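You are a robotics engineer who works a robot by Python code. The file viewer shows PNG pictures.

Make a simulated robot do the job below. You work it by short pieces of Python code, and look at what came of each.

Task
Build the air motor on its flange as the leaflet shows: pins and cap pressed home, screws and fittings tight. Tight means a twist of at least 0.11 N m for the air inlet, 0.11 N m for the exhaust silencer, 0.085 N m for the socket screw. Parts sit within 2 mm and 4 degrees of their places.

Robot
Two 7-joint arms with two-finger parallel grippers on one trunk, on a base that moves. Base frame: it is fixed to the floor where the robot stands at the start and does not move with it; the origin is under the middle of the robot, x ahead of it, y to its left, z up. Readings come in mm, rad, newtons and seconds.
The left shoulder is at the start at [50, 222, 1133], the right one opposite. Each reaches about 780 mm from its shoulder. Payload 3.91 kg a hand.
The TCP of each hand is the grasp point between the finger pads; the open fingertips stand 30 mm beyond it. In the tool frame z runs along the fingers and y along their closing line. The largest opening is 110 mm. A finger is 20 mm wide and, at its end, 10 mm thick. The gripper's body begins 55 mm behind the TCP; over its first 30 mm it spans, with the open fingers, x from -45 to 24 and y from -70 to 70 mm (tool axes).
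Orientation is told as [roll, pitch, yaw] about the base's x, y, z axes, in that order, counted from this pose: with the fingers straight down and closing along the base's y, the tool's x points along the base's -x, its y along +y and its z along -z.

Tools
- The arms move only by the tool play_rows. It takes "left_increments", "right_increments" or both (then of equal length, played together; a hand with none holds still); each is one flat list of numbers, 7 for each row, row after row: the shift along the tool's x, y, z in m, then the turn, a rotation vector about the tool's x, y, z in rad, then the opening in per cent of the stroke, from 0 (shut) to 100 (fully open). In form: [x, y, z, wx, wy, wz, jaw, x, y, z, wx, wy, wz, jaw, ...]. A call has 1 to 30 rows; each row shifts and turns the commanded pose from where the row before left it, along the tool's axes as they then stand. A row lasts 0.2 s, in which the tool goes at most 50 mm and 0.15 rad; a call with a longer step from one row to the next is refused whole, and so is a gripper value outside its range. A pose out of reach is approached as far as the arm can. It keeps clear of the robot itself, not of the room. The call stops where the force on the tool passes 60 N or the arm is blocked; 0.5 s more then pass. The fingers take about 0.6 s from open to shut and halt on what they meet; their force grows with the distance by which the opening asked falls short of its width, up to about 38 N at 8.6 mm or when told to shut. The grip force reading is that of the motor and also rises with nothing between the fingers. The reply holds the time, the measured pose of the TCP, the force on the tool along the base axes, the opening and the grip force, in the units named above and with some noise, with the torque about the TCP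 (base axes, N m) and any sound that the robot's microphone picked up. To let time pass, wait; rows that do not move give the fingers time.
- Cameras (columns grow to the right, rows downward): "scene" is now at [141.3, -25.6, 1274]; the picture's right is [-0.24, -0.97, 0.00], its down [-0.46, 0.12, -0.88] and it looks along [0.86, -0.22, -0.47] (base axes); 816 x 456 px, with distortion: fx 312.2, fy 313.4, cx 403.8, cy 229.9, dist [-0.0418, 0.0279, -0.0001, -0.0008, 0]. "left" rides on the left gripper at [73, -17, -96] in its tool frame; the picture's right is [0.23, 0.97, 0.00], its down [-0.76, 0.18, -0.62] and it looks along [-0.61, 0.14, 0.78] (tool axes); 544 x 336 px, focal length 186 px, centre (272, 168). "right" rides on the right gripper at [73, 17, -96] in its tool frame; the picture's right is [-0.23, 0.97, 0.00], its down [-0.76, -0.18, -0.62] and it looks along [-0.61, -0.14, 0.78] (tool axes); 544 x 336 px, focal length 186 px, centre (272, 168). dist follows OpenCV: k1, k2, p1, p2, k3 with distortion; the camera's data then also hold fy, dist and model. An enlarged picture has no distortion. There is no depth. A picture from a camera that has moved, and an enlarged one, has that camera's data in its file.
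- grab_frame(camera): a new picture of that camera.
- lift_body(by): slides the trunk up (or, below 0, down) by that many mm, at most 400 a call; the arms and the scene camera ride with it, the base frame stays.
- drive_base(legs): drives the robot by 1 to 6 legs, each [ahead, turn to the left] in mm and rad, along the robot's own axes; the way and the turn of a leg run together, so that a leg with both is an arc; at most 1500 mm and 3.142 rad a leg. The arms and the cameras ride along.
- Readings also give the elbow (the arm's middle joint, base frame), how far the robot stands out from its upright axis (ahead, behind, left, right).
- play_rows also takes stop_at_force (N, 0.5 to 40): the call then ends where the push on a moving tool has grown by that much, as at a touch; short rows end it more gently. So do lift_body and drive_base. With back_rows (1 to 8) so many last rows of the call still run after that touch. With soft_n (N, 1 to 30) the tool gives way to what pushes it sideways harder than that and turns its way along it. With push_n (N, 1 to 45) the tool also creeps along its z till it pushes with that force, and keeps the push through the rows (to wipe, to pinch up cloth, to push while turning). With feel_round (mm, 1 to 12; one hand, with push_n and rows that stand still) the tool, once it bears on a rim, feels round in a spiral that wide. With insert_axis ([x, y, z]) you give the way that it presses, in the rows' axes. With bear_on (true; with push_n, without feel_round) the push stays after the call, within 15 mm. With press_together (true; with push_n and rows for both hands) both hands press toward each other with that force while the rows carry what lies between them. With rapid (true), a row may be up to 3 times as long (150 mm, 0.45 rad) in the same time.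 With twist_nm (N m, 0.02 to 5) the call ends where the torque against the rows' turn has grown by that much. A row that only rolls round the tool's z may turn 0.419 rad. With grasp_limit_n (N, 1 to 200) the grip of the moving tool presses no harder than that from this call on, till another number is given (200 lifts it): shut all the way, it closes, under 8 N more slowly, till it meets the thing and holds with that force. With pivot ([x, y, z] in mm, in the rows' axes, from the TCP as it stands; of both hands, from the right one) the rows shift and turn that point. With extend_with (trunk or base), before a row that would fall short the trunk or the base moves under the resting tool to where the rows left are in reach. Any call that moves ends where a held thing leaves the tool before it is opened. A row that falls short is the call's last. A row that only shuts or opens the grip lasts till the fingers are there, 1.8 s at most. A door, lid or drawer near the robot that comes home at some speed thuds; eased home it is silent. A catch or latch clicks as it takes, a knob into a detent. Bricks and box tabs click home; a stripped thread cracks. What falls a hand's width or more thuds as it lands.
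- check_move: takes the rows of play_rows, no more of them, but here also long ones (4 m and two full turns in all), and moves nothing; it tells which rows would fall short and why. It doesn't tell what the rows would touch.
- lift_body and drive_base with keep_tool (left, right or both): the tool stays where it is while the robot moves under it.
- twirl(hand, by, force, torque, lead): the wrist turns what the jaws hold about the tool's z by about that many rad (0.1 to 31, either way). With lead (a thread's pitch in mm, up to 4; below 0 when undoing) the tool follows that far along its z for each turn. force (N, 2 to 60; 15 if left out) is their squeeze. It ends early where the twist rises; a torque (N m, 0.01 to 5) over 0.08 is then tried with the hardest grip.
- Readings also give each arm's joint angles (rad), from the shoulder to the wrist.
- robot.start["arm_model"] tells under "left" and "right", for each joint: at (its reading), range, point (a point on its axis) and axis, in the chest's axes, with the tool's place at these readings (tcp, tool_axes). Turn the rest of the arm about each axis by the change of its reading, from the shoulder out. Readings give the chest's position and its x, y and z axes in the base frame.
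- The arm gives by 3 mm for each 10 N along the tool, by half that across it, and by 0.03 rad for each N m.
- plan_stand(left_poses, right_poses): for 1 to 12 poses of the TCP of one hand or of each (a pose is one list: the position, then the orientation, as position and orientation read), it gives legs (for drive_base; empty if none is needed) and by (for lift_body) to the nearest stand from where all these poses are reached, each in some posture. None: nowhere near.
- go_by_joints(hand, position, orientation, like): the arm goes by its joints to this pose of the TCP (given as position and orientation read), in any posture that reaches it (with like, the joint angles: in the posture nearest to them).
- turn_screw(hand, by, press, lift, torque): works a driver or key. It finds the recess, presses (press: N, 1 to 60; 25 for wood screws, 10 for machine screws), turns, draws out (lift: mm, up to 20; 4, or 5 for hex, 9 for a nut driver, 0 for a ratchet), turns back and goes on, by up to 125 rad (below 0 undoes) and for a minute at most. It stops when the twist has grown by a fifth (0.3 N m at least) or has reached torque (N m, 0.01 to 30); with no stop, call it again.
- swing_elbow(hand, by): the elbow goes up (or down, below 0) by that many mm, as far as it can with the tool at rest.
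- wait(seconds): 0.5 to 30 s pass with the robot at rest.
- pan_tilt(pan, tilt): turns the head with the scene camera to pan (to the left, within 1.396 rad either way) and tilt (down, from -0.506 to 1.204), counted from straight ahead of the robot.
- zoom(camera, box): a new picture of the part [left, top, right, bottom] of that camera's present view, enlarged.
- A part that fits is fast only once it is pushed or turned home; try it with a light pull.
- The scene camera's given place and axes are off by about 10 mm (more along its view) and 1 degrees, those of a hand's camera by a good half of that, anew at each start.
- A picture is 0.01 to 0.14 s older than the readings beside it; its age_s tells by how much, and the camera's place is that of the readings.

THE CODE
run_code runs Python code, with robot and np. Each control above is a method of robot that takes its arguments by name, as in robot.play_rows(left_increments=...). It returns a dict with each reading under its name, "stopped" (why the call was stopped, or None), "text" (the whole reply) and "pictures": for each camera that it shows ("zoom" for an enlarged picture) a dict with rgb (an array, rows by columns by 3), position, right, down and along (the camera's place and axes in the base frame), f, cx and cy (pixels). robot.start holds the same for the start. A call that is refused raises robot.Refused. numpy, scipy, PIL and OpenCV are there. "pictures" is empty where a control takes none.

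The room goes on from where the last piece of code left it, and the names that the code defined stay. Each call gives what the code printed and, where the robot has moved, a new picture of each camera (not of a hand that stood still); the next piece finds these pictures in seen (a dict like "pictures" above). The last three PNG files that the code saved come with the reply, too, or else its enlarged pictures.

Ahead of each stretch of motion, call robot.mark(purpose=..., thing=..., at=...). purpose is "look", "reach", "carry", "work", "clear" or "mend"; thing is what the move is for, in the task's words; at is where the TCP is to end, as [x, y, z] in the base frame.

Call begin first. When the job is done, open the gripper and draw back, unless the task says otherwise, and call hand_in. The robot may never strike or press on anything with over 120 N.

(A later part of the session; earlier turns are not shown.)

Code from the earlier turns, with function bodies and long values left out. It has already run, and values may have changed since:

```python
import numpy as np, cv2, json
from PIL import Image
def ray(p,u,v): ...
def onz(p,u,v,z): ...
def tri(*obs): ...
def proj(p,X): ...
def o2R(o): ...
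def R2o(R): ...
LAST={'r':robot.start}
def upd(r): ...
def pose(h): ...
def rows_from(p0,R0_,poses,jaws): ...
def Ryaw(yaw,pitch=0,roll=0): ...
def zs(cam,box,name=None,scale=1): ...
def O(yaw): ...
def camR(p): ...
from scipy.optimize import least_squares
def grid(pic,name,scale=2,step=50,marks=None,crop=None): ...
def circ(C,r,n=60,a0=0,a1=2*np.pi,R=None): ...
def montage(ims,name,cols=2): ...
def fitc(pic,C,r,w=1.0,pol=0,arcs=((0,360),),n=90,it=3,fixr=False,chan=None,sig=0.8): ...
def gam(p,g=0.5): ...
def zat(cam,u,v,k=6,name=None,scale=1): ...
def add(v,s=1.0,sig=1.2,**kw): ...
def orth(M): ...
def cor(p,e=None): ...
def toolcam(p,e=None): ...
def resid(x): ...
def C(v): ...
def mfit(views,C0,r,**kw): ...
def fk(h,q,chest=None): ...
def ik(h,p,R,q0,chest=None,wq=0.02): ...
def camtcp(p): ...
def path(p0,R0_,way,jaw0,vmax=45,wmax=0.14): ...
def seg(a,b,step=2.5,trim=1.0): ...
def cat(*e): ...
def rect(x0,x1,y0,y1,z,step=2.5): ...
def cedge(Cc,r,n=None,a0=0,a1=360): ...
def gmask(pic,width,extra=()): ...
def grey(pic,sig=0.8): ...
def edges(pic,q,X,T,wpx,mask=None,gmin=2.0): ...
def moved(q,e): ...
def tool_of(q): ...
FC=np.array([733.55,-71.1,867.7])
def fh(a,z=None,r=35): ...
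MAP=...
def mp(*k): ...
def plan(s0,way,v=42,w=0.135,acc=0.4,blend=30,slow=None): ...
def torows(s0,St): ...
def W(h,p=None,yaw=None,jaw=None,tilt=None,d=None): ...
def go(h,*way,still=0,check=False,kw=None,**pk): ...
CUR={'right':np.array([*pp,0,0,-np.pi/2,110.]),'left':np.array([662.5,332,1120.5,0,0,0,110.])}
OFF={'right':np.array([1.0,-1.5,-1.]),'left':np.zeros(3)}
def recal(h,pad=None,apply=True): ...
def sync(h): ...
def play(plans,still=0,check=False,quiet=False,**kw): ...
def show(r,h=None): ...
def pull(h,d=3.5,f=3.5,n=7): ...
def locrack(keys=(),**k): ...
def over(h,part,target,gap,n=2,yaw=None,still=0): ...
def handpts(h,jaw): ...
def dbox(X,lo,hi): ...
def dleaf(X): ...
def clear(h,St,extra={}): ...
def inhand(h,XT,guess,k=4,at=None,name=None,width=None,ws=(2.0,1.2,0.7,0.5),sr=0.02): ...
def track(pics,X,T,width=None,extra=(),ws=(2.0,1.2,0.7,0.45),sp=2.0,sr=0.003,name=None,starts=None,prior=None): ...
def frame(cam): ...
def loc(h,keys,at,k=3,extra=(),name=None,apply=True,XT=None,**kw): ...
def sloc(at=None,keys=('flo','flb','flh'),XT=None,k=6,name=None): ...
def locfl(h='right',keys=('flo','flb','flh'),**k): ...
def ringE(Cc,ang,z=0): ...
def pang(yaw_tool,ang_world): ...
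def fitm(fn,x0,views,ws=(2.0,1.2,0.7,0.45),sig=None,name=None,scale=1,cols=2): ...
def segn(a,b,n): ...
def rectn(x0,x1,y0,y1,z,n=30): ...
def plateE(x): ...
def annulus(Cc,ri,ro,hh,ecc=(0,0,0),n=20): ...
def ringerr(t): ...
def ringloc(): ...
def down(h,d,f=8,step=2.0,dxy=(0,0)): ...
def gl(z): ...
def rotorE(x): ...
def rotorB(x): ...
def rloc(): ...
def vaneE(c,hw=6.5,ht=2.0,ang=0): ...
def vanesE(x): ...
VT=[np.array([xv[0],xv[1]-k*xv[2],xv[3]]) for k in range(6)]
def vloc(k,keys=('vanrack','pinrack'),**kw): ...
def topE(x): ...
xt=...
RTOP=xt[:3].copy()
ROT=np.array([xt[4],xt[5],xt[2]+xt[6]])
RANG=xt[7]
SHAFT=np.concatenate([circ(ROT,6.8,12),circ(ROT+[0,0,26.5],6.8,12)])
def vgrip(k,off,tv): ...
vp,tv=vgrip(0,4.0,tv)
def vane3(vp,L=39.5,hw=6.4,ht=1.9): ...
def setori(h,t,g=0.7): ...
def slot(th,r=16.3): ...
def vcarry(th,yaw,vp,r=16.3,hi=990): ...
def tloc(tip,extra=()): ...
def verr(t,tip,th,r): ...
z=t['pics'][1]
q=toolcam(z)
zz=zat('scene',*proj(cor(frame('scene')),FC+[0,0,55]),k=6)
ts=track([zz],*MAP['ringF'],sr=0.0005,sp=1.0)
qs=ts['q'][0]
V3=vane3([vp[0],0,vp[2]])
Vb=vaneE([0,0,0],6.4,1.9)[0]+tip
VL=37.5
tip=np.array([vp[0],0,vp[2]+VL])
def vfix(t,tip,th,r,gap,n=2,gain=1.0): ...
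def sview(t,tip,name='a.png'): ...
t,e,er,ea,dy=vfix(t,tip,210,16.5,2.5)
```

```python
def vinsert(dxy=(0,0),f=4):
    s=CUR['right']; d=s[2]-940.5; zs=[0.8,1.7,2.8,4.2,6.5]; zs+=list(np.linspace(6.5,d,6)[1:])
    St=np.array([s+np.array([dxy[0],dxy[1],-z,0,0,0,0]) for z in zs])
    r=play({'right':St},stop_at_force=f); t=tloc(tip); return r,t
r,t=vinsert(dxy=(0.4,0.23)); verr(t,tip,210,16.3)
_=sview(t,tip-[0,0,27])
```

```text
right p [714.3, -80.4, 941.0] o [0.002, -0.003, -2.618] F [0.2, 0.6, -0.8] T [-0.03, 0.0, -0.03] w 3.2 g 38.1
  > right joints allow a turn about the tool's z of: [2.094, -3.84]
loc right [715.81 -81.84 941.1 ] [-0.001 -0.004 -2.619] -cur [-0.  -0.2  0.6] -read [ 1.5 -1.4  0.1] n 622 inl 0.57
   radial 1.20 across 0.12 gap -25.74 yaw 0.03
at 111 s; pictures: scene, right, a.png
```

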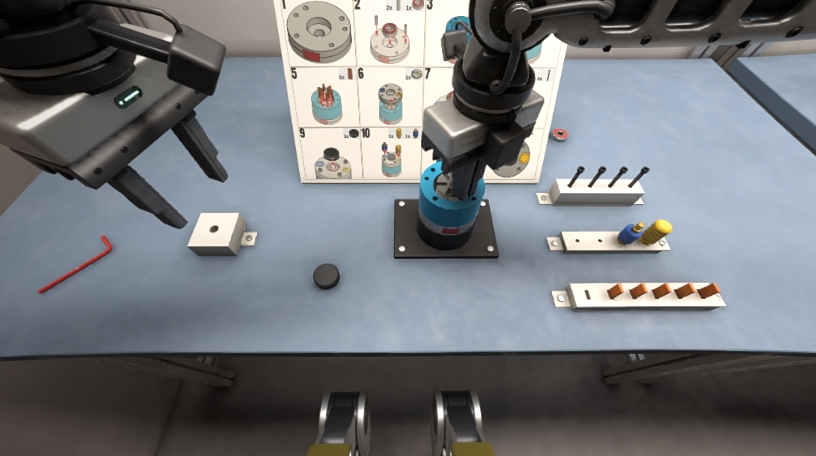

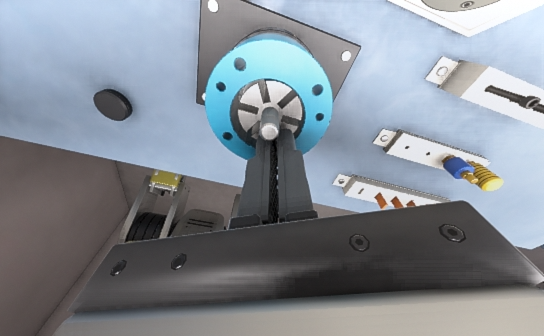

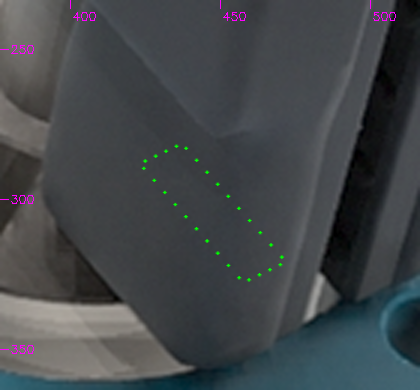

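```python
def vnext(k,off,din=(0,0)):
    c=CUR['right']; s0=W('right',d=[din[0],din[1],-0.8]); s1=s0.copy(); s1[6]=11
    tg=[VT[k][0]-off,VT[k][1],863.5]
    robot.mark(purpose='reach',thing='vane',at=tg)
    St=np.concatenate([[s0,s1,s1],plan(s1,[W('right',[c[0],c[1],985],yaw=c[5],jaw=13),W('right',[tg[0],tg[1],960],yaw=-np.pi,jaw=14),W('right',tg,yaw=-np.pi,jaw=14)],blend=[22,55],v=40)])
    play({'right':St},quiet=True); tv=vloc(k); setori('right',tv); print('vane in tool',(tv['R'].T@(VT[k]-tv['p'])).round(2)); return tv
def rcheck(name='a.png',scale=2):
    global ROT,RANG,RTOP
    z=zat('scene',*proj(cor(frame('scene')),FC+[0,0,35]),k=6); ts=track([z],*MAP['ringF'],sr=0.0005,sp=1.0); qs=ts['q'][0]
    x=fitm(lambda x: rotorE([x[0],x[1],ROT[2],x[2],21.87,8.91,2.59]),[ROT[0],ROT[1],RANG],[(z,qs,None)],ws=(1.5,1,0.6,0.4),sig=[1,1,5])
    ROT[:2]=x[:2]; RANG=x[2]; MAP['rotorF']=rotorE([*ROT,RANG,21.87,8.91,2.59])
    u,v=proj(qs,ROT); grid(z,name,scale,step=0,crop=[u-135,v-120,u+135,v+115]); return z,qs
tv=vnext(1,4.0,din=(0.7,0.4))
z,qs=rcheck(scale=3)
```

```text
loc right [ 608.45 -293.48  864.38] [ 0.006 -0.002 -3.139] -cur [-0.4 -0.1  0.9] -read [ 0.2 -1.8 -1.6] n 468 inl 0.78
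vane in tool [ 4.42 -0.27 23.28]
fit [733.7  -71.33  29.92] n 172 inl 0.88
at 115 s; pictures: scene, right, a.png
```

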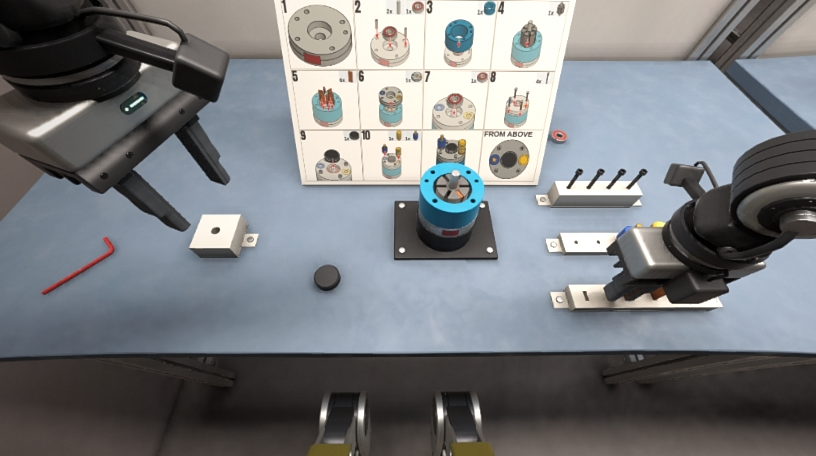

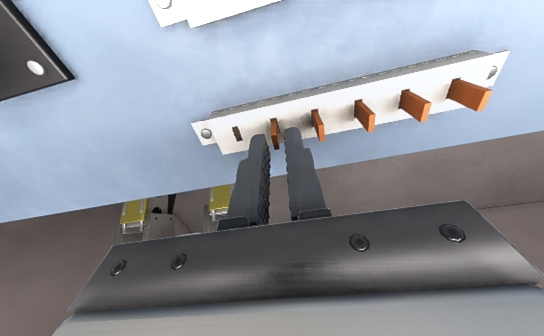

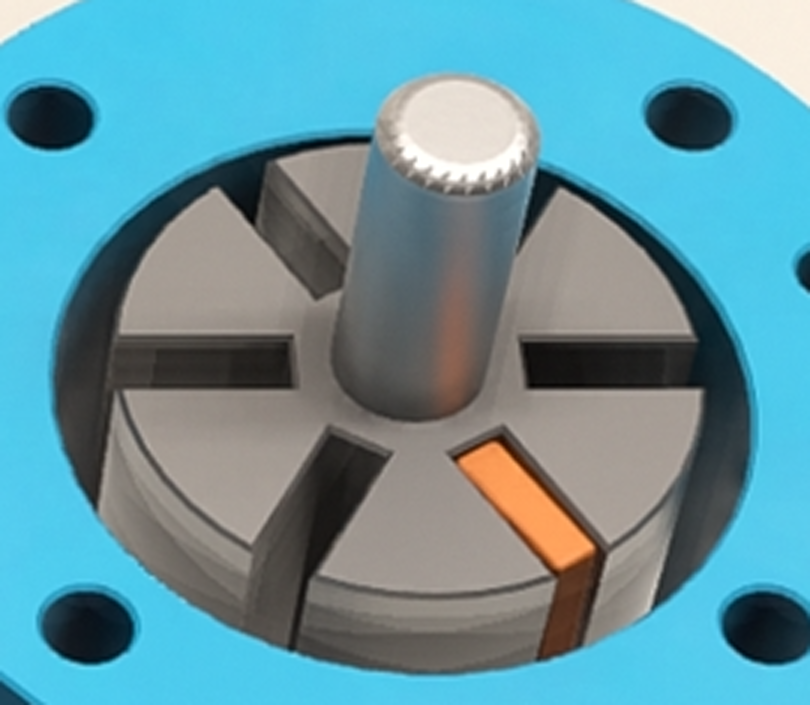

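```python
def seat(z,qs,th):
    a=np.radians(th+RANG-30); v=np.array([-np.sin(a),np.cos(a),0])
    return fitm(lambda x: vaneE(slot(th,x[0])+[0,0,x[1]]+v*x[2],x[3],x[4],a),[16,-0.5,0,6.2,1.7],[(z,qs,None)],ws=(0.8,0.6,0.4),sig=[2,2,.2,.5,.3])
seat(z,qs,210)
vp,tv=vgrip(1,4.0,tv); setori('right',tv,0.4)
def vcarry(th,yaw,vp,r=18,hi=995):
    c=CUR['right']; tip=np.array([vp[0],0,vp[2]+VL]); tg=slot(th,r)+[0,0,8]-Ryaw(yaw)@tip
    robot.mark(purpose='carry',thing='vane',at=(tg-[0,0,36]).tolist())
    St=plan(c,[W('right',[c[0],c[1],hi-5],yaw=c[5]),W('right',[tg[0],tg[1],hi+12],yaw=yaw),W('right',tg,yaw=yaw)],blend=[80,14],v=38,acc=0.35)
    D=np.concatenate([np.linspace(St[i],St[i+1],6) for i in range(len(St)-1)])
    B=np.array([s[:3]+o2R(s[3:6])@tip for s in D]); d=np.hypot(*(B[:,:2]-FC[:2]).T)
    assert B[d<52,2].min()>912, B
    assert np.all((d>16)|(B[:,2]>940)), B
    play({'right':St},still=1,quiet=True); return tip
tip=vcarry(150,np.radians(-210),vp,hi=1000)
t=tloc(tip); verr(t,tip,150,16.3)
_=sview(t,tip)
```

```text
fit [14.98 -1.04 -0.02  6.06  2.01] n 28 inl 0.93
loc right [ 608.98 -293.99  863.41] [-0.006  0.002 -3.141] -cur [ 0.1 -0.6  1.4] -read [ 0.1 -1.9 -1.4] n 478 inl 0.78
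vane in tool by rack [ 3.8  -0.5  22.32] w 2.6
loc right [715.19 -61.21 973.12] [ 0.002 -0.002  2.62 ] -cur [ 0.4 -0.8 -2.4] -read [ 1.2 -1.4 -2.7] n 745 inl 0.67
   radial 1.08 across 0.60 gap 5.59 yaw 0.19
at 119 s; pictures: scene, right, a.png
```

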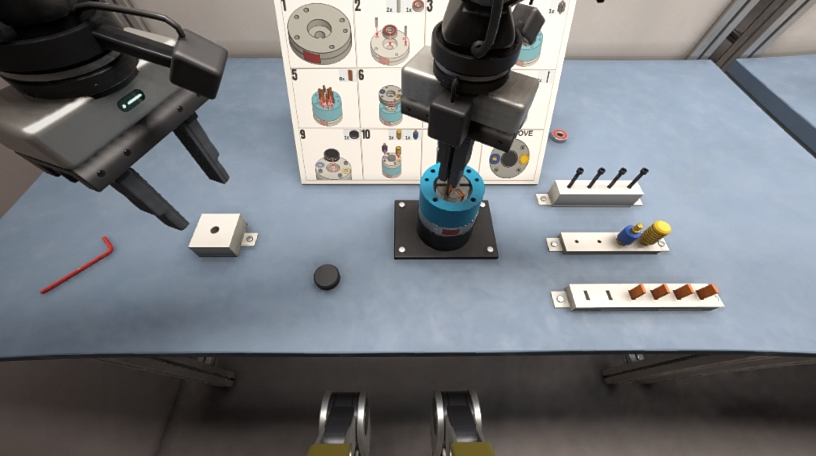

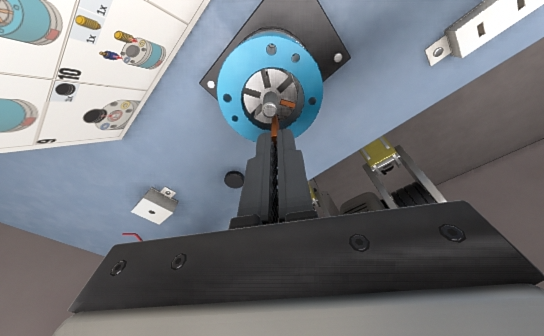

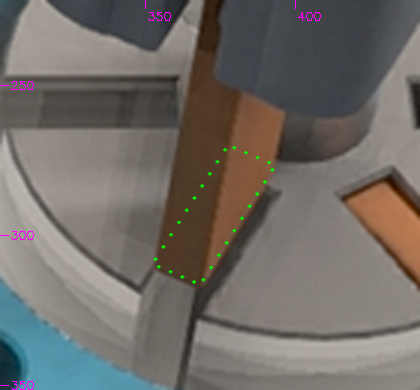

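```python
VL=38.3; tip=np.array([vp[0],0,vp[2]+VL])
def vdo(t,tip,th,r=16.1,rlo=-0.45,rhi=1.3,gap=2.2):
    for it in range(3):
        t,e,er,ea,dy=vfix(t,tip,th,r,gap if it==0 else 1.5,n=2 if it==0 else 1,gain=1.0 if it==0 else 0.85)
        if abs(ea)<0.5 and rlo<er<rhi: break
    else: print('not lined up'); return None,t
    rr_,t=vinsert(dxy=-0.5*e[:2]); e,er,ea,dy=verr(t,tip,th,r); t['e_v']=e
    return rr_,t
r,t=vdo(t,tip,150)
_=sview(t,tip-[0,0,27])
```

```text
radial 1.28 across 0.60 gap 4.79 yaw 0.19
loc right [718.04 -60.55 969.85] [ 0.002 -0.     2.619] -cur [ 1.4  0.8 -0.7] -read [ 1.8 -1.  -0.7] n 739 inl 0.61
   radial -0.94 across -1.39 gap 1.52 yaw 0.12
   radial -0.94 across -1.39 gap 1.52 yaw 0.12
loc right [715.77 -61.12 969.77] [ 0.001 -0.002  2.622] -cur [-1.   0.1 -0.1] -read [ 1.1 -1.  -0. ] n 728 inl 0.63
   radial 0.84 across 0.22 gap 1.43 yaw 0.28
right p [715.1, -59.7, 941.4] o [0.002, 0.001, 2.62] F [1.0, 0.9, 0.1] T [0.01, 0.03, 0.0] w 2.6 g 37.8
  > right joints allow a turn about the tool's z of: [1.047, -4.887]
loc right [714.96 -61.21 940.72] [ 0.003 -0.     2.621] -cur [-1.2  0.   0.2] -read [-0.1 -1.5 -0.7] n 564 inl 0.59
   radial 1.40 across 0.82 gap -27.61 yaw 0.27
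at 123 s; pictures: scene, right, a.png
```

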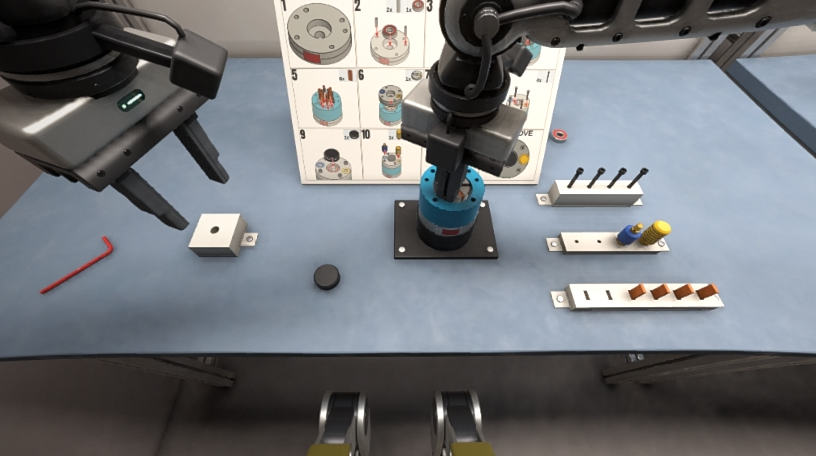

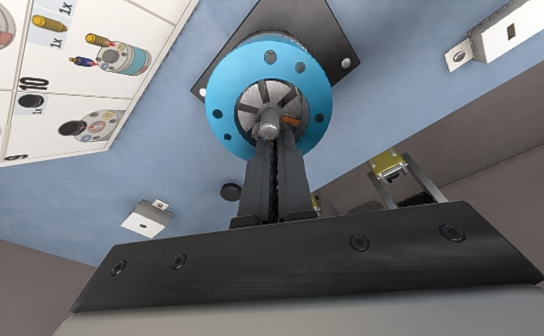

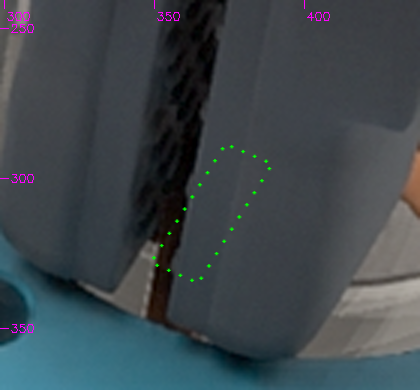

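```python
tv=vnext(2,4.0,din=-t['e_v'][:2]*np.array([0.9,1.6]))
z,qs=rcheck('b.png',scale=2); seat(z,qs,150)
vp,tv=vgrip(2,4.0,tv); setori('right',tv,0.4)
tip=vcarry(270,np.radians(-90),vp)
t=tloc(tip); verr(t,tip,270,16.1)
im=sview(t,tip,None); montage([np.array(Image.open('b.png')),im],'a.png'); import os; os.remove('b.png')
```

```text
loc right [ 609.13 -326.09  863.61] [-0.002  0.006 -3.14 ] -cur [ 0.3 -0.7  0.1] -read [ 1.3 -2.  -1. ] n 482 inl 0.79
vane in tool [ 3.57 -0.66 22.53]
fit [733.3  -71.5   30.97] n 170 inl 0.86
fit [15.29 -0.57  0.03  6.11  1.81] n 28 inl 1.0
loc right [ 609.12 -324.94  863.81] [-0.002  0.008 -3.141] -cur [0.3 0.4 1.8] -read [ 1.  -0.5 -1.7] n 472 inl 0.83
vane in tool by rack [ 3.54  0.48 22.74] w 2.7
loc right [733.92 -92.76 973.7 ] [-0.003 -0.004 -1.571] -cur [ 0.3  0.3 -3. ] -read [ 0.9 -1.6 -1.5] n 738 inl 0.73
   radial 1.89 across 0.13 gap 4.94 yaw -0.99
at 131 s; pictures: scene, right, a.png
```

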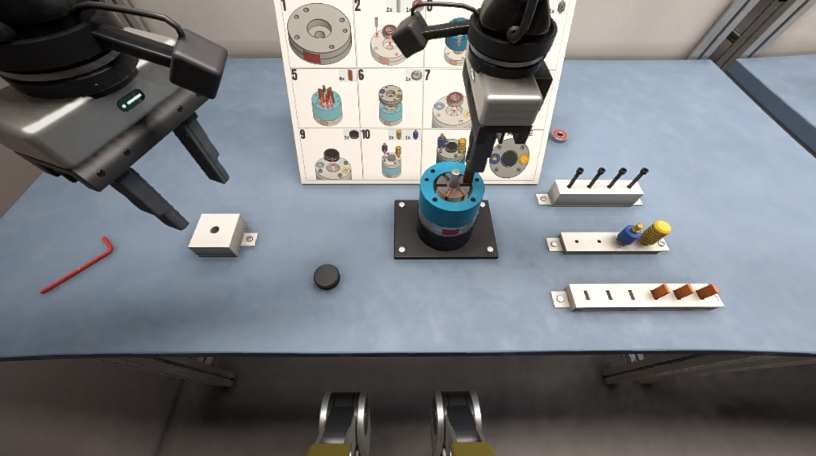

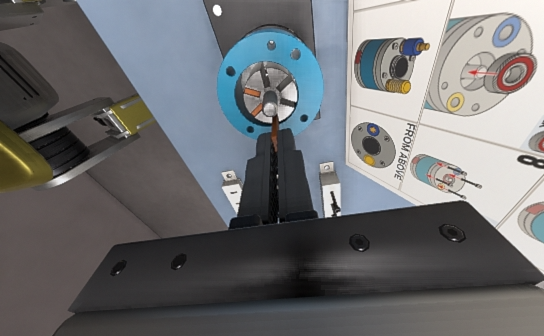

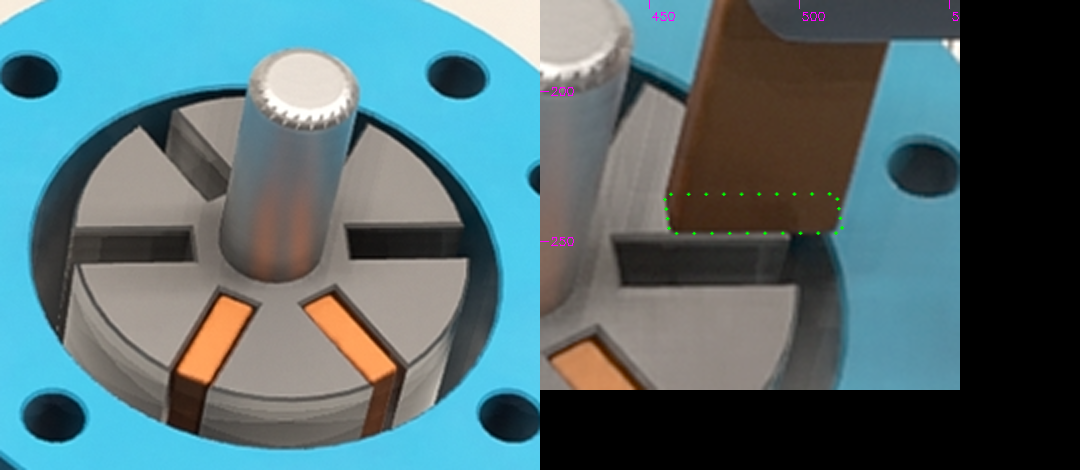

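```python
r,t=vdo(t,tip,270,r=16.7,rlo=-1.0,rhi=1.5)
assert r is not None and not r['stopped']
e=t['p']+t['R']@tip-slot(270,15.7); u=(slot(270,1)-ROT)[:2]
tv=vnext(3,-4.0,din=-u*(e[:2]@u))
z,qs=rcheck('b.png',scale=2); seat(z,qs,270)
vp,tv=vgrip(3,-4.0,tv); setori('right',tv,0.4)
tip=vcarry(90,np.radians(-90+RANG-30),vp,hi=1005)
t=tloc(tip); verr(t,tip,90,16.1)
z=zat('right',276,130); q=toolcam(z)
montage([np.array(Image.open('b.png')),grid(gam(z,0.7),None,1.5,crop=[170,0,400,310],marks=[proj(q,vane3([vp[0],0,vp[2]],VL,6.2))]),sview(t,tip,None)],'a.png',3); os.remove('b.png')
```

```text
radial 1.29 across 0.13 gap 4.94 yaw -0.99
loc right [734.18 -92.   971.2 ] [-0.003 -0.004 -1.558] -cur [ 0.4 -0.5  0.2] -read [ 1.  -0.5 -0.6] n 738 inl 0.71
   radial 0.51 across 0.36 gap 2.45 yaw -0.26
right p [733.3, -90.2, 941.9] o [-0.001, -0.004, -1.556] F [-0.6, 0.3, 0.0] T [-0.02, 0.01, 0.02] w 2.7 g 37.7
  > right joints allow a turn about the tool's z of: [3.491, -2.618]
loc right [733.89 -91.33 941.63] [-0.004 -0.004 -1.558] -cur [-0.1  0.4  1.1] -read [ 0.6 -1.1 -0.3] n 577 inl 0.73
   radial -0.12 across 0.04 gap -27.13 yaw -0.22
loc right [ 617.56 -356.23  862.67] [ 0.005 -0.002 -3.14 ] -cur [ 0.7  1.2 -0.8] -read [ 1.4 -1.1 -0.5] n 469 inl 0.79
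vane in tool [-4.7   1.08 21.59]
fit [733.33 -71.5   31.03] n 172 inl 0.84
fit [15.02 -0.96 -0.    6.37  1.86] n 28 inl 1.0
loc right [ 616.52 -357.88  862.96] [-0.005  0.005 -3.141] -cur [-0.3 -0.5  1. ] -read [ 1.  -1.6 -0.9] n 420 inl 0.79
vane in tool by rack [-3.8  -0.36 21.84] w 2.7
loc right [733.27 -50.97 975.51] [-0.006  0.003 -1.553] -cur [ 0.3 -1.3 -0.3] -read [ 1.2 -0.8 -1.6] n 433 inl 0.71
   radial 0.80 across 0.08 gap 7.65 yaw 0.00
at 144 s; pictures: scene, right, a.png
```

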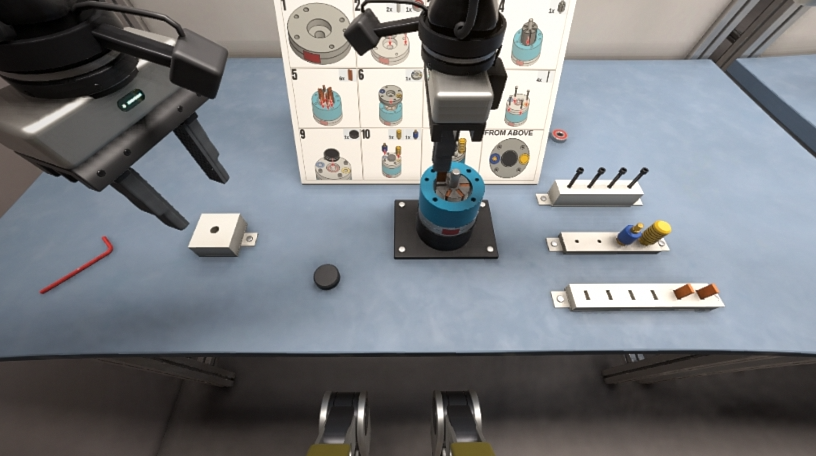

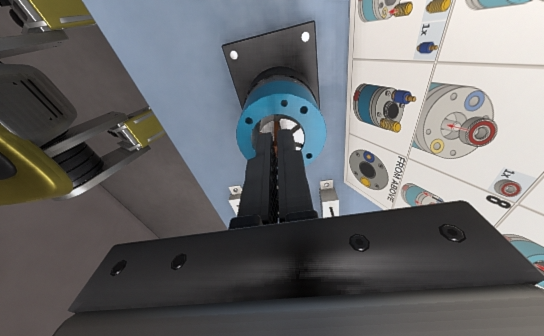

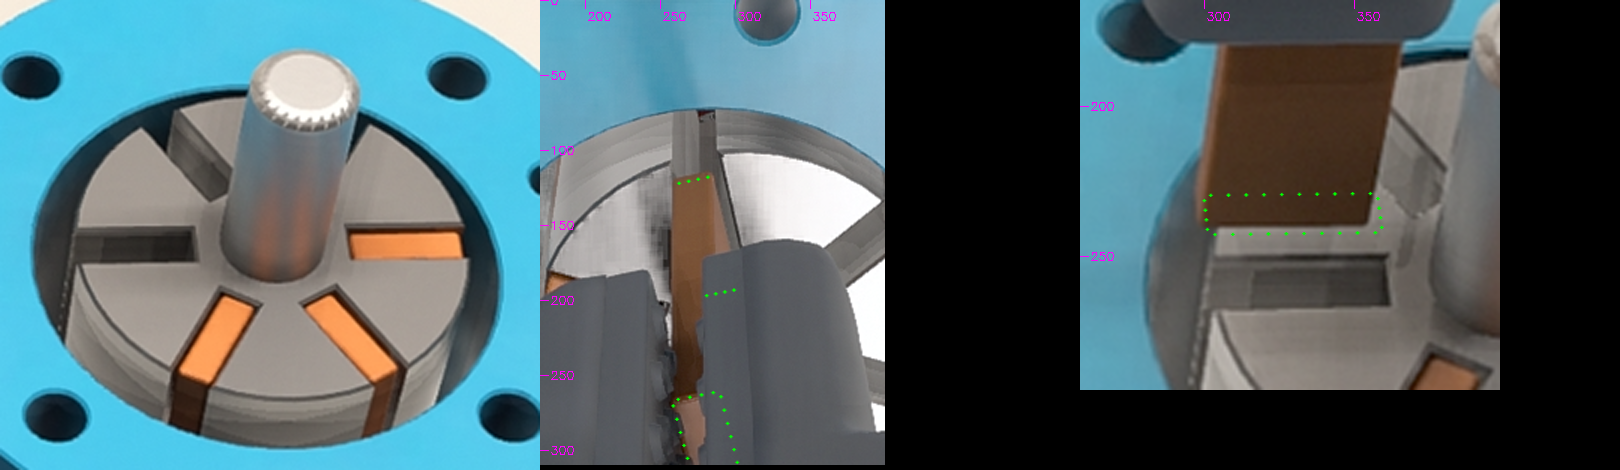

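```python
tip=tip+[0.6,0,0]
r,t=vdo(t,tip,90,r=16.8,rlo=-1.0,rhi=1.6)
assert r is not None and not r['stopped']
e=t['p']+t['R']@tip-slot(90,15.6); u=(slot(90,1)-ROT)[:2]
tv=vnext(4,-4.0,din=-u*(e[:2]@u))
z,qs=rcheck('b.png',scale=2); seat(z,qs,90)
vp,tv=vgrip(4,-4.0,tv); setori('right',tv,0.4)
tip=vcarry(30,np.radians(-150+RANG-30),vp,hi=1005)
def vtip(tip):
    z=zat('right',276,120); q=toolcam(z)
    def E(x): 
        b=np.array([x[0]+6.25,x[1],tip[2]-0.2])
        return cat(segn(b+[0,-1.4,0],b+[0,1.4,0],8),segn(b+[0,-1.9,-1],b+[0,-1.9,-16],12))
    x=fitm(E,tip[:2],[(z,q,None)],ws=(1.2,0.7,0.4),sig=[1.5,.5])
    return np.array([x[0],x[1],tip[2]]),grid(gam(z,0.7),None,2,crop=[200,20,350,260],marks=[proj(q,E(x)[0])])
tip2,im=vtip(tip); print(tip,tip2)
t=tloc(tip); verr(t,tip2,30,15.9)
montage([np.array(Image.open('b.png')),im,sview(t,tip2,None)],'a.png',3); os.remove('b.png')
```

```text
radial 0.70 across 0.08 gap 7.65 yaw 0.00
loc right [732.59 -50.92 968.99] [-0.006  0.001 -1.553] -cur [-0.8  0.7 -1.1] -read [ 1.4 -2.4 -2.3] n 425 inl 0.73
   radial 0.64 across 0.74 gap 1.14 yaw -0.02
   radial 0.64 across 0.74 gap 1.14 yaw -0.02
loc right [733.33 -51.42 970.04] [-0.006  0.003 -1.554] -cur [0.1 0.  0.7] -read [ 0.4 -1.5 -1.6] n 404 inl 0.73
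   radial 0.24 across -0.02 gap 2.18 yaw -0.04
right p [734.3, -51.0, 942.8] o [-0.006, 0.003, -1.554] F [-0.9, 0.1, -0.6] T [-0.03, 0.03, 0.01] w 2.7 g 38.3
  > right joints allow a turn about the tool's z of: [3.142, -2.793]
loc right [734.12 -51.78 941.26] [-0.006  0.001 -1.554] -cur [ 0.8 -0.2  0.8] -read [-0.2 -0.8 -1.5] n 242 inl 0.83
   radial -0.22 across -0.78 gap -26.59 yaw -0.05
loc right [ 616.07 -390.59  863.64] [-0.003 -0.001  3.139] -cur [-0.8 -1.1  0.1] -read [ 1.5 -1.9 -0.5] n 419 inl 0.76
vane in tool [-3.22 -1.06 22.55]
fit [733.84 -70.98  29.24] n 173 inl 0.82
fit [15.2  -0.9   0.01  6.09  1.93] n 28 inl 0.96
loc right [ 616.46 -389.36  863.56] [-0.002 -0.005  3.138] -cur [-0.4  0.1  1.6] -read [ 2.4 -1.9  0.8] n 292 inl 0.77
vane in tool by rack [-3.51  0.16 22.48] w 3.0
fit [-2.58 -0.06] n 20 inl 1.0
[-3.514  0.    60.778] [-2.577 -0.063 60.778]
loc right [749.89 -59.71 974.06] [ 0.003 -0.004 -2.631] -cur [-2.7  0.8 -2.4] -read [ 0.3 -1.3 -1. ] n 454 inl 0.63
   radial 0.76 across 1.89 gap 5.59 yaw 0.02
at 157 s; pictures: scene, right, a.png
```

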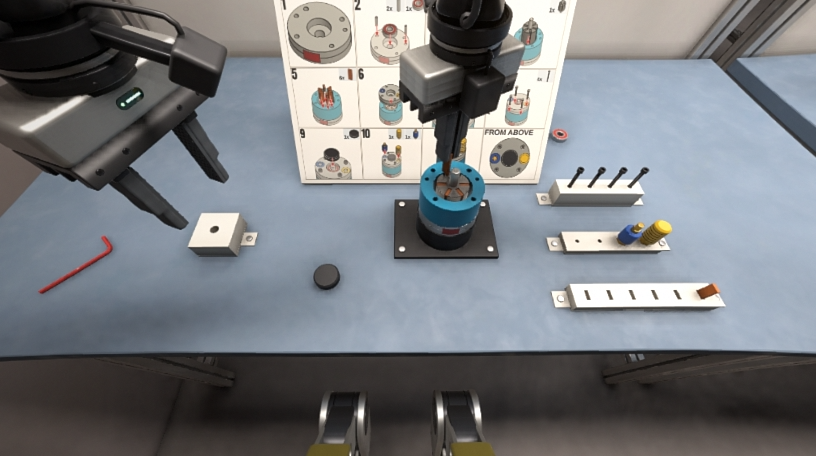

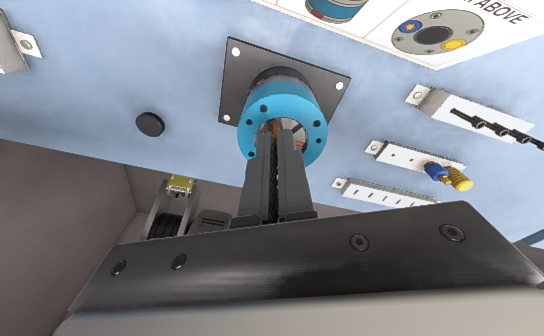

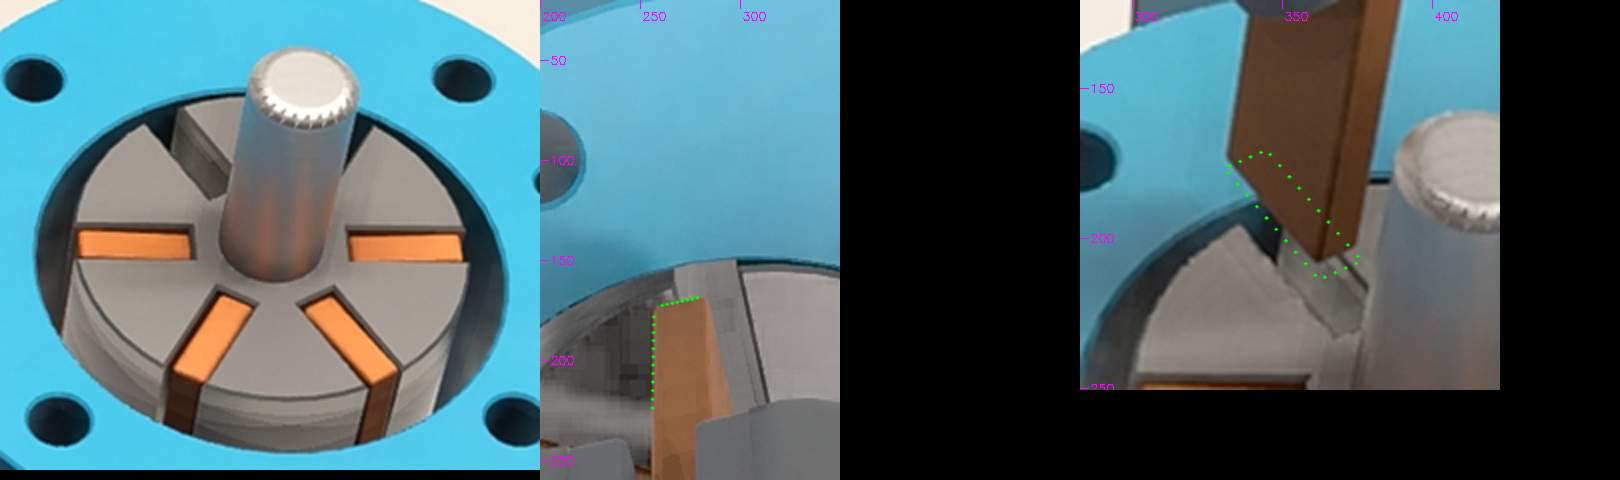

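```python
def boxsil(c,R,cam,hw=6.25,ht=1.95,H=14):
    """silhouette edges of a vane's lower end; c: bottom centre, R: tool axes"""
    cs=[c+R@[sx*hw,sy*ht,-0.1] for sx,sy in ((1,1),(1,-1),(-1,-1),(-1,1))]; ns=[R@n for n in ([1,0,0],[0,-1,0],[-1,0,0],[0,1,0])]
    vis=[ns[i]@(cam-cs[i])>0 for i in range(4)]; E=[]
    for i in range(4):
        if vis[i]:
            a,b=cs[i],cs[(i+1)%4]; d=(b-a)/np.linalg.norm(b-a); E.append(segn(a+0.5*d,b-0.5*d,6 if i%2==0 else 12))
        if vis[i]!=vis[i-1]: E.append(segn(cs[i]-R[:,2],cs[i]-R[:,2]*H,8))
    return cat(*E)
def vjoint(t,tip,name=None):
    zh=zat('right',276,120); qh=moved(cor(zh),t['e'])
    zz=zat('scene',*proj(cor(frame('scene')),FC+[0,0,50]),k=6); ts=track([zz],*cat(cedge(RTOP,42.9,None,60,300),ringE(RTOP,0)),sr=0.0005,sp=1.0); qs=ts['q'][0]
    x=np.array(tip,float); R=t['R']; mk=gmask(zh,LAST['r']['right_width'])
    for w in (1.3,0.8,0.5,0.4):
        M=[]
        for p,q,m in ((zh,qh,mk),(zz,qs,None)):
            X,T=boxsil(t['p']+R@x,R,q['position']); sc=p['f']/np.linalg.norm(X[0]-q['position']); M.append((p,q,sc,X-R@x)+edges(p,q,X,T,max(2,w*sc),m))
        f=lambda y: np.concatenate([np.sum((proj(q,X0[i]+R@y)-uv)*n,1)/sc/0.1 for p,q,sc,X0,i,uv,n in M]+[(y-tip)/[1,.3,1]])
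        x=least_squares(f,x,loss='cauchy',f_scale=2).x
    ims=[]
    for p,q,sc,X0,i,uv,n in M:
        u,v=proj(q,t['p']+R@x); ims.append(grid(gam(p,0.7),None,2.5,step=0,crop=[u-60,v-80,u+60,v+80],marks=[proj(q,X0+R@x)]))
    print('tip joint',x.round(2)); return x,ims
tip,ims=vjoint(t,tip2); verr(t,tip,30,15.9)
def room(th):
    a=np.radians(th+RANG-30); u=np.array([np.cos(a),np.sin(a)]); v=np.array([-u[1],u[0]]); d=RTOP[:2]+[-3,0]-ROT[:2]
    return min(d@u+np.sqrt(26**2-(s*1.9-d@v)**2) for s in (1,-1))
print('wall at',room(30),room(-30))
montage(ims,'a.png')
```

```text
tip joint [-2.14  0.04 59.8 ]
   radial 1.20 across 1.79 gap 6.57 yaw 0.02
wall at 22.738754824748334 22.36517723655119
at 157 s; pictures: a.png
```

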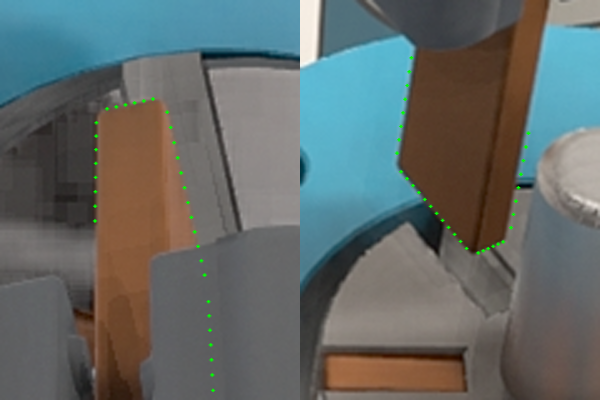

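```python
r,t=vdo(t,tip,30,r=15.85,rlo=-0.55,rhi=0.55)
_=sview(t,tip-[0,0,27])
```

```text
radial 1.25 across 1.79 gap 6.57 yaw 0.02
loc right [750.26 -61.76 969.32] [ 0.004 -0.005 -2.631] -cur [ 0.6  0.1 -0.4] -read [ 1.7 -1.5 -0.8] n 430 inl 0.64
   radial 0.56 across -0.23 gap 1.83 yaw 0.03
   radial 0.56 across -0.23 gap 1.83 yaw 0.03
loc right [750.1  -62.01 968.94] [ 0.003 -0.004 -2.631] -cur [ 0.4 -0.2 -0. ] -read [ 1.7 -1.5 -1.1] n 429 inl 0.64
   radial 0.32 across -0.34 gap 1.45 yaw 0.02
right p [749.2, -61.8, 943.0] o [0.0, -0.003, -2.632] F [-2.7, 0.3, 1.3] T [-0.01, 0.13, -0.01] w 3.0 g 37.5
  > right joints allow a turn about the tool's z of: [2.094, -3.84]
loc right [750.45 -61.85 941.84] [ 0.002 -0.006 -2.631] -cur [0.6 0.1 1.3] -read [ 1.3 -0.  -1.2] n 268 inl 0.8
   radial 0.61 across -0.31 gap -25.65 yaw 0.01
at 161 s; pictures: scene, right, a.png
```

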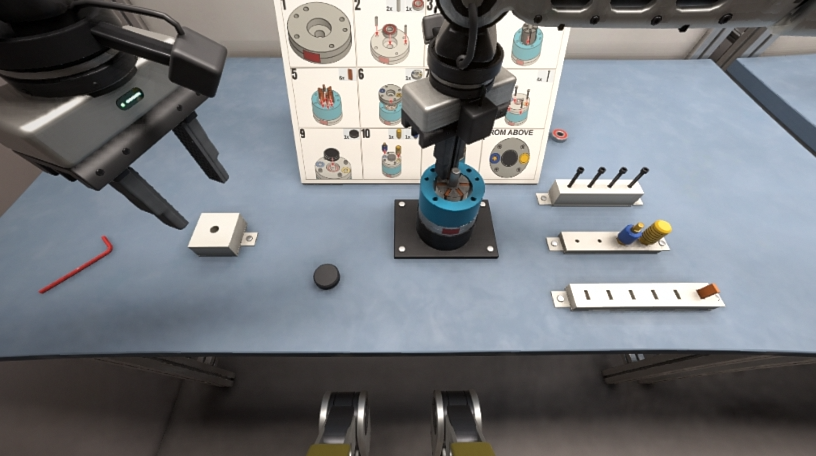

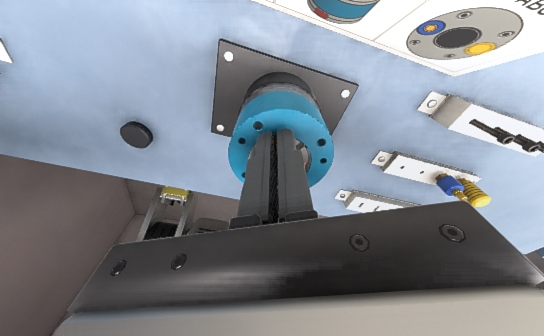

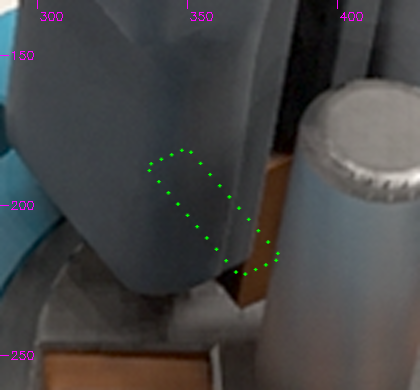

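```python
tv=vnext(5,-4.0,din=(-0.4,-0.1))
def ringcheck():
    global RTOP,RINGA
    z=zat('scene',*proj(cor(frame('scene')),FC+[0,0,35]),k=6); zs_=zat('scene',*proj(cor(frame('scene')),FC+[0,0,-30]),k=6); ts=track([zs_],*MAP['riv'],sr=0.0005,sp=1.0); qs=moved(cor(z),ts['e'])
    x=fitm(lambda x: ringE([x[0],x[1],RTOP[2]],x[2]),[RTOP[0],RTOP[1],0],[(z,qs,None)],ws=(1.2,0.7,0.4)); RTOP[:2]=x[:2]; RINGA=x[2]; MAP['ringF']=ringE(RTOP,x[2]); print('ring - flange',RTOP-FC)
ringcheck()
z,qs=rcheck('b.png',scale=2); seat(z,qs,30); print('wall at',room(30),room(-30))
def vloc(k,keys=('vanrack','pinrack'),**kw):
    XT=cat(mp(*keys),*[vaneE(VT[j],6.4,1.9) for j in range(k,6)]); j=min(k,5)
    return loc('right',None,[VT[j]+[0,0,-12],VT[j]+[0,-10,-12],[690,VT[j][1]+20,809]],k=[5,2.2,2.2],XT=XT,**kw)
vp,tv=vgrip(5,-4.0,tv); setori('right',tv,0.4)
tip=vcarry(330,np.radians(-210+RANG-30),vp,hi=995)
tip2,im=vtip(tip); t=tloc(tip); tip,ims=vjoint(t,tip2); verr(t,tip,330,15.8)
montage([np.array(Image.open('b.png'))]+ims,'a.png',3); os.remove('b.png')
```

```text
loc right [ 617.13 -422.08  864.62] [ 0.006  0.003 -3.137] -cur [ 0.3 -0.6  1.1] -read [ 1.4 -2.  -0.2] n 265 inl 0.81
vane in tool [-4.38 -0.77 23.51]
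fit [733.04 -70.43  -0.06] n 316 inl 0.96
ring - flange [-0.51   0.674 40.207]
fit [733.62 -71.02  29.18] n 175 inl 0.81
fit [15.59 -1.12  0.01  6.19  2.  ] n 27 inl 0.96
wall at 22.82363023111728 22.418752522712012
loc right [ 616.91 -421.37  863.9 ] [-0.001  0.005  3.137] -cur [0.1 0.1 1.9] -read [ 1.5 -2.8 -0.2] n 241 inl 0.8
vane in tool by rack [-4.2   0.17 22.78] w 2.9
fit [-3.56  0.12] n 20 inl 0.8
loc right [751.92 -82.06 971.53] [ 0.003 -0.006  2.604] -cur [-0.8  0.3 -5.3] -read [ 0.  -0.8 -2.4] n 411 inl 0.75
tip joint [-5.07  0.08 64.44]
   radial 0.14 across -0.40 gap -0.59 yaw 0.04
at 170 s; pictures: scene, right, a.png
```

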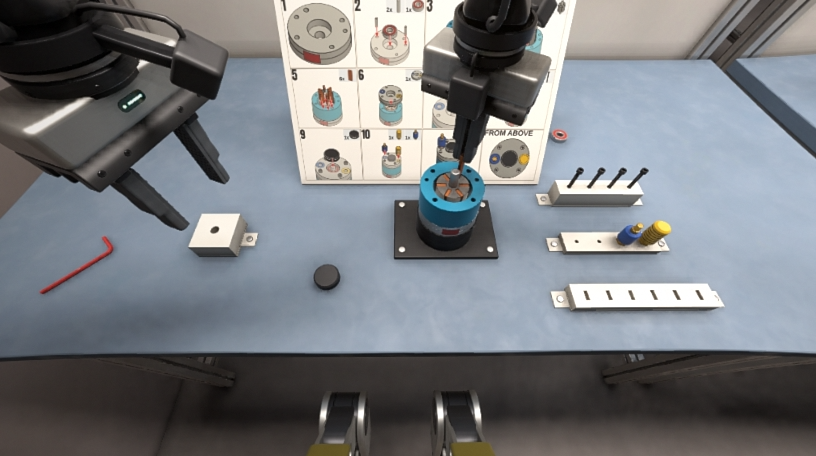

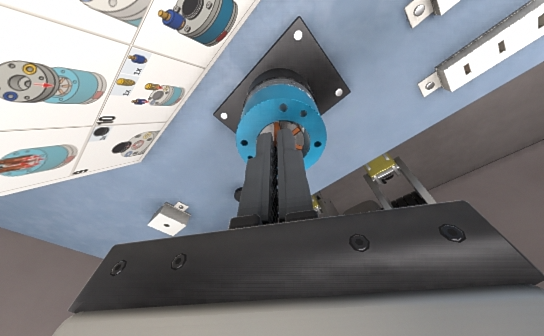

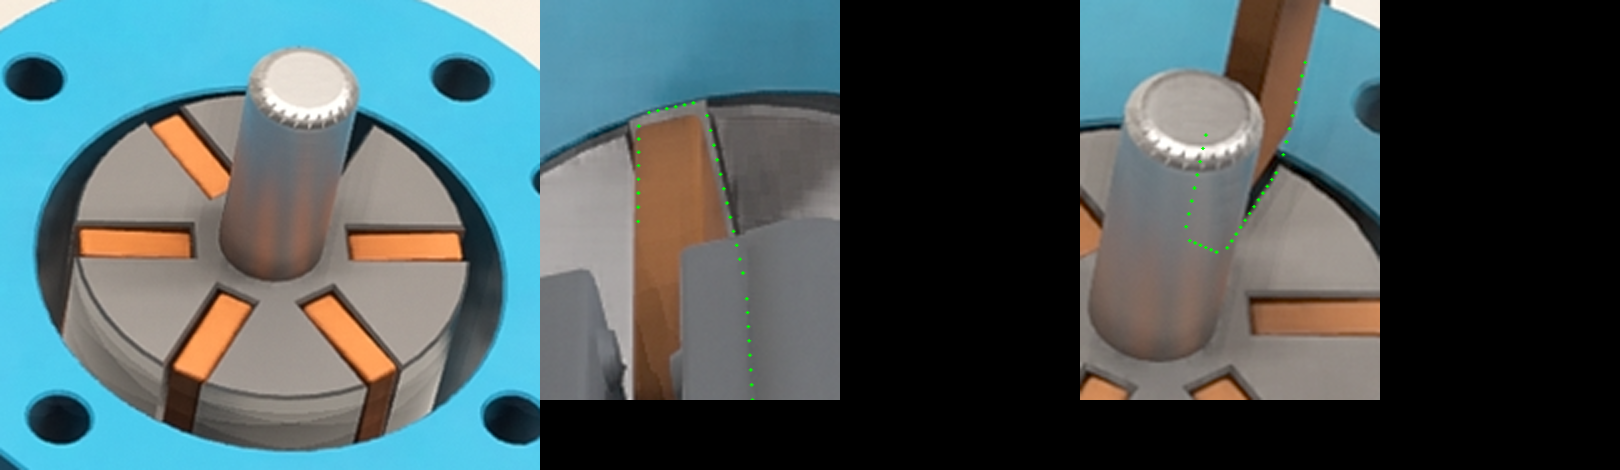

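```python
zh=zat('right',276,120); q=toolcam(zh)
def E(x):
    b=np.array([x[0]+6.25,x[1],60.6]); return cat(segn(b+[0,-1.4,0],b+[0,1.4,0],8),segn(b+[0,-1.9,-1],b+[0,-1.9,-16],12))
x=fitm(E,[-4.25,0.05],[(zh,q,None)],ws=(0.35,0.3),sig=[1.5,.5]); tip=np.array([x[0],x[1],60.8])
im=grid(gam(zh,0.7),None,2,crop=[200,60,350,260],marks=[proj(q,E(x)[0])])
r,t=vdo(t,tip,330,r=15.65,rlo=-0.45,rhi=0.45,gap=1.8)
montage([im,sview(t,tip-[0,0,27],None)],'a.png')
```

```text
fit [-4.04  0.04] n 20 inl 0.95
   radial 1.34 across -0.35 gap 3.04 yaw 0.04
loc right [751.21 -81.08 971.69] [ 0.004 -0.005  2.601] -cur [ 0.3 -0.   1.4] -read [ 1.  -1.6 -2. ] n 411 inl 0.75
   radial 0.23 across 0.12 gap 3.21 yaw -0.12
right p [752.0, -79.2, 967.5] o [0.004, -0.004, 2.6] F [0.3, -0.8, 0.6] T [-0.01, 0.03, -0.02] w 2.9 g 38.2
  > right joints allow a turn about the tool's z of: [1.222, -4.712]
  > stopped in row 7 (right hand): the force on the tool changed by as much as was asked; the commanded pose now lies on the row's line, as far along as the tool got
loc right [751.46 -80.37 966.61] [ 0.004 -0.005  2.6  ] -cur [-1.5  0.4  0.1] -read [-0.5 -1.2 -0.9] n 414 inl 0.79
   radial 0.10 across 0.81 gap -1.88 yaw -0.18
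at 172 s; pictures: scene, right, a.png
```

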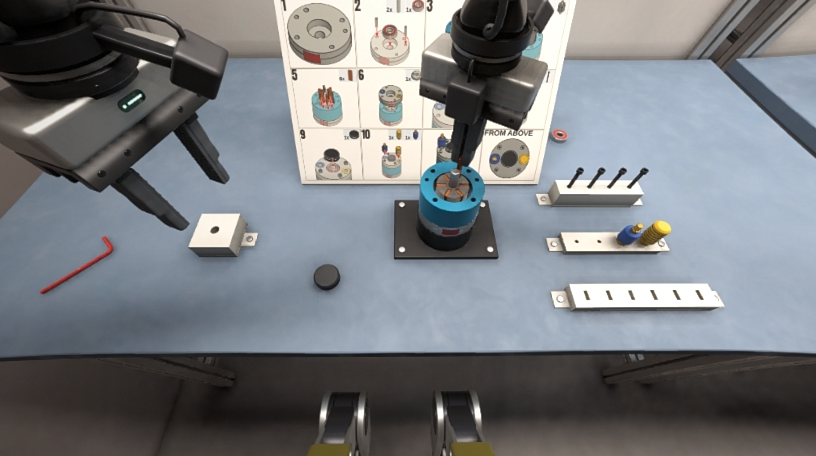

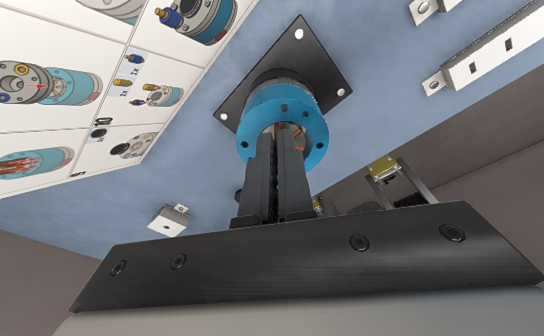

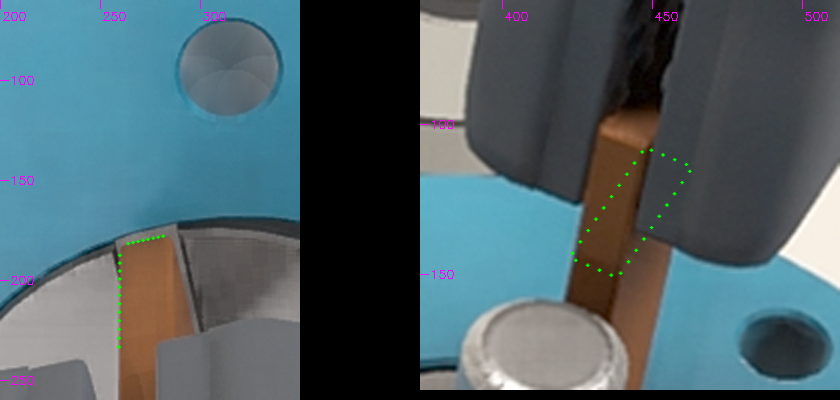

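```python
zh=zat('right',276,125); q=toolcam(zh); qh=moved(cor(zh),t['e'])
zz=zat('scene',*proj(cor(frame('scene')),FC+[0,0,50]),k=6); ts=track([zz],*MAP['ringF'],sr=0.0005,sp=1.0); qs=ts['q'][0]; u,v=proj(qs,slot(330))
montage([grid(gam(zh,0.7),None,5,crop=[225,90,335,230],marks=[proj(q,E(x)[0]),(proj(qh,MAP['rotorF'][0]),(255,0,0))]),grid(gam(zz,0.6),None,5,crop=[u-55,v-90,u+55,v+50],marks=[(proj(qs,MAP['rotorF'][0]),(255,0,0))])],'a.png')
```

```text
at 172 s; pictures: a.png
```

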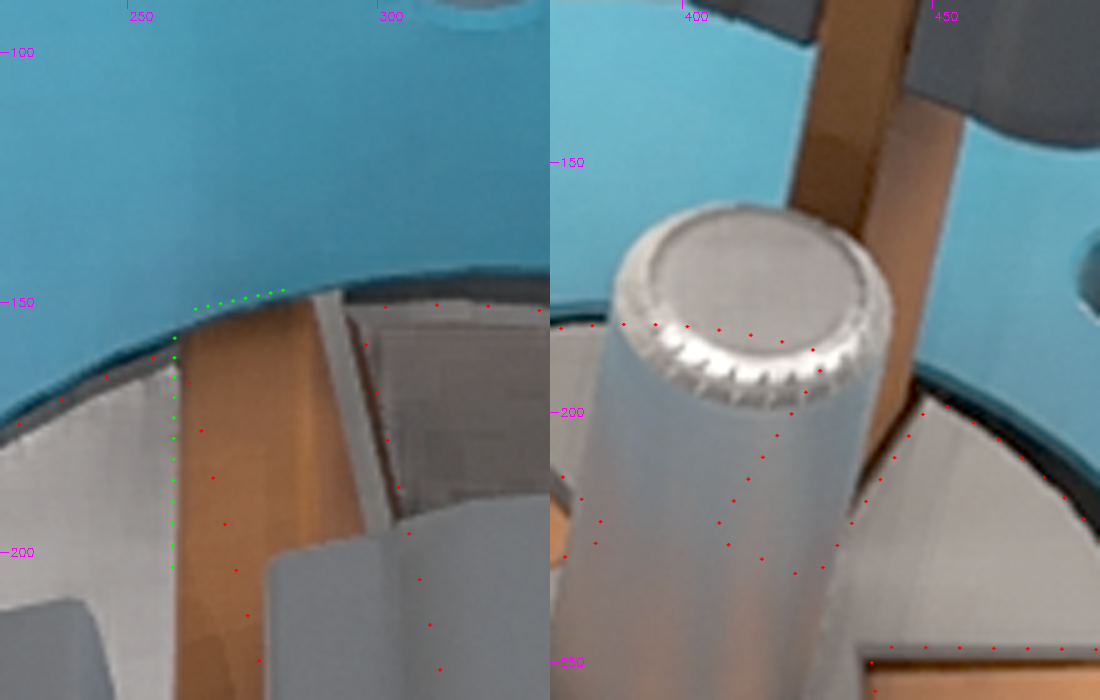

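```python
r,t=vinsert(dxy=(-0.25,-0.3),f=7); verr(t,tip,330,15.65)
_=sview(t,tip-[0,0,27])
```

```text
right p [751.3, -79.2, 941.8] o [0.004, -0.004, 2.6] F [0.2, -1.1, 0.3] T [0.03, 0.02, -0.01] w 2.9 g 38.5
  > right joints allow a turn about the tool's z of: [1.222, -4.712]
loc right [750.96 -80.79 940.7 ] [ 0.004 -0.005  2.601] -cur [-0.3 -0.1  0.2] -read [-0.3 -1.6 -1.1] n 276 inl 0.88
   radial -0.09 across 0.24 gap -27.78 yaw -0.17
at 174 s; pictures: scene, right, a.png
```

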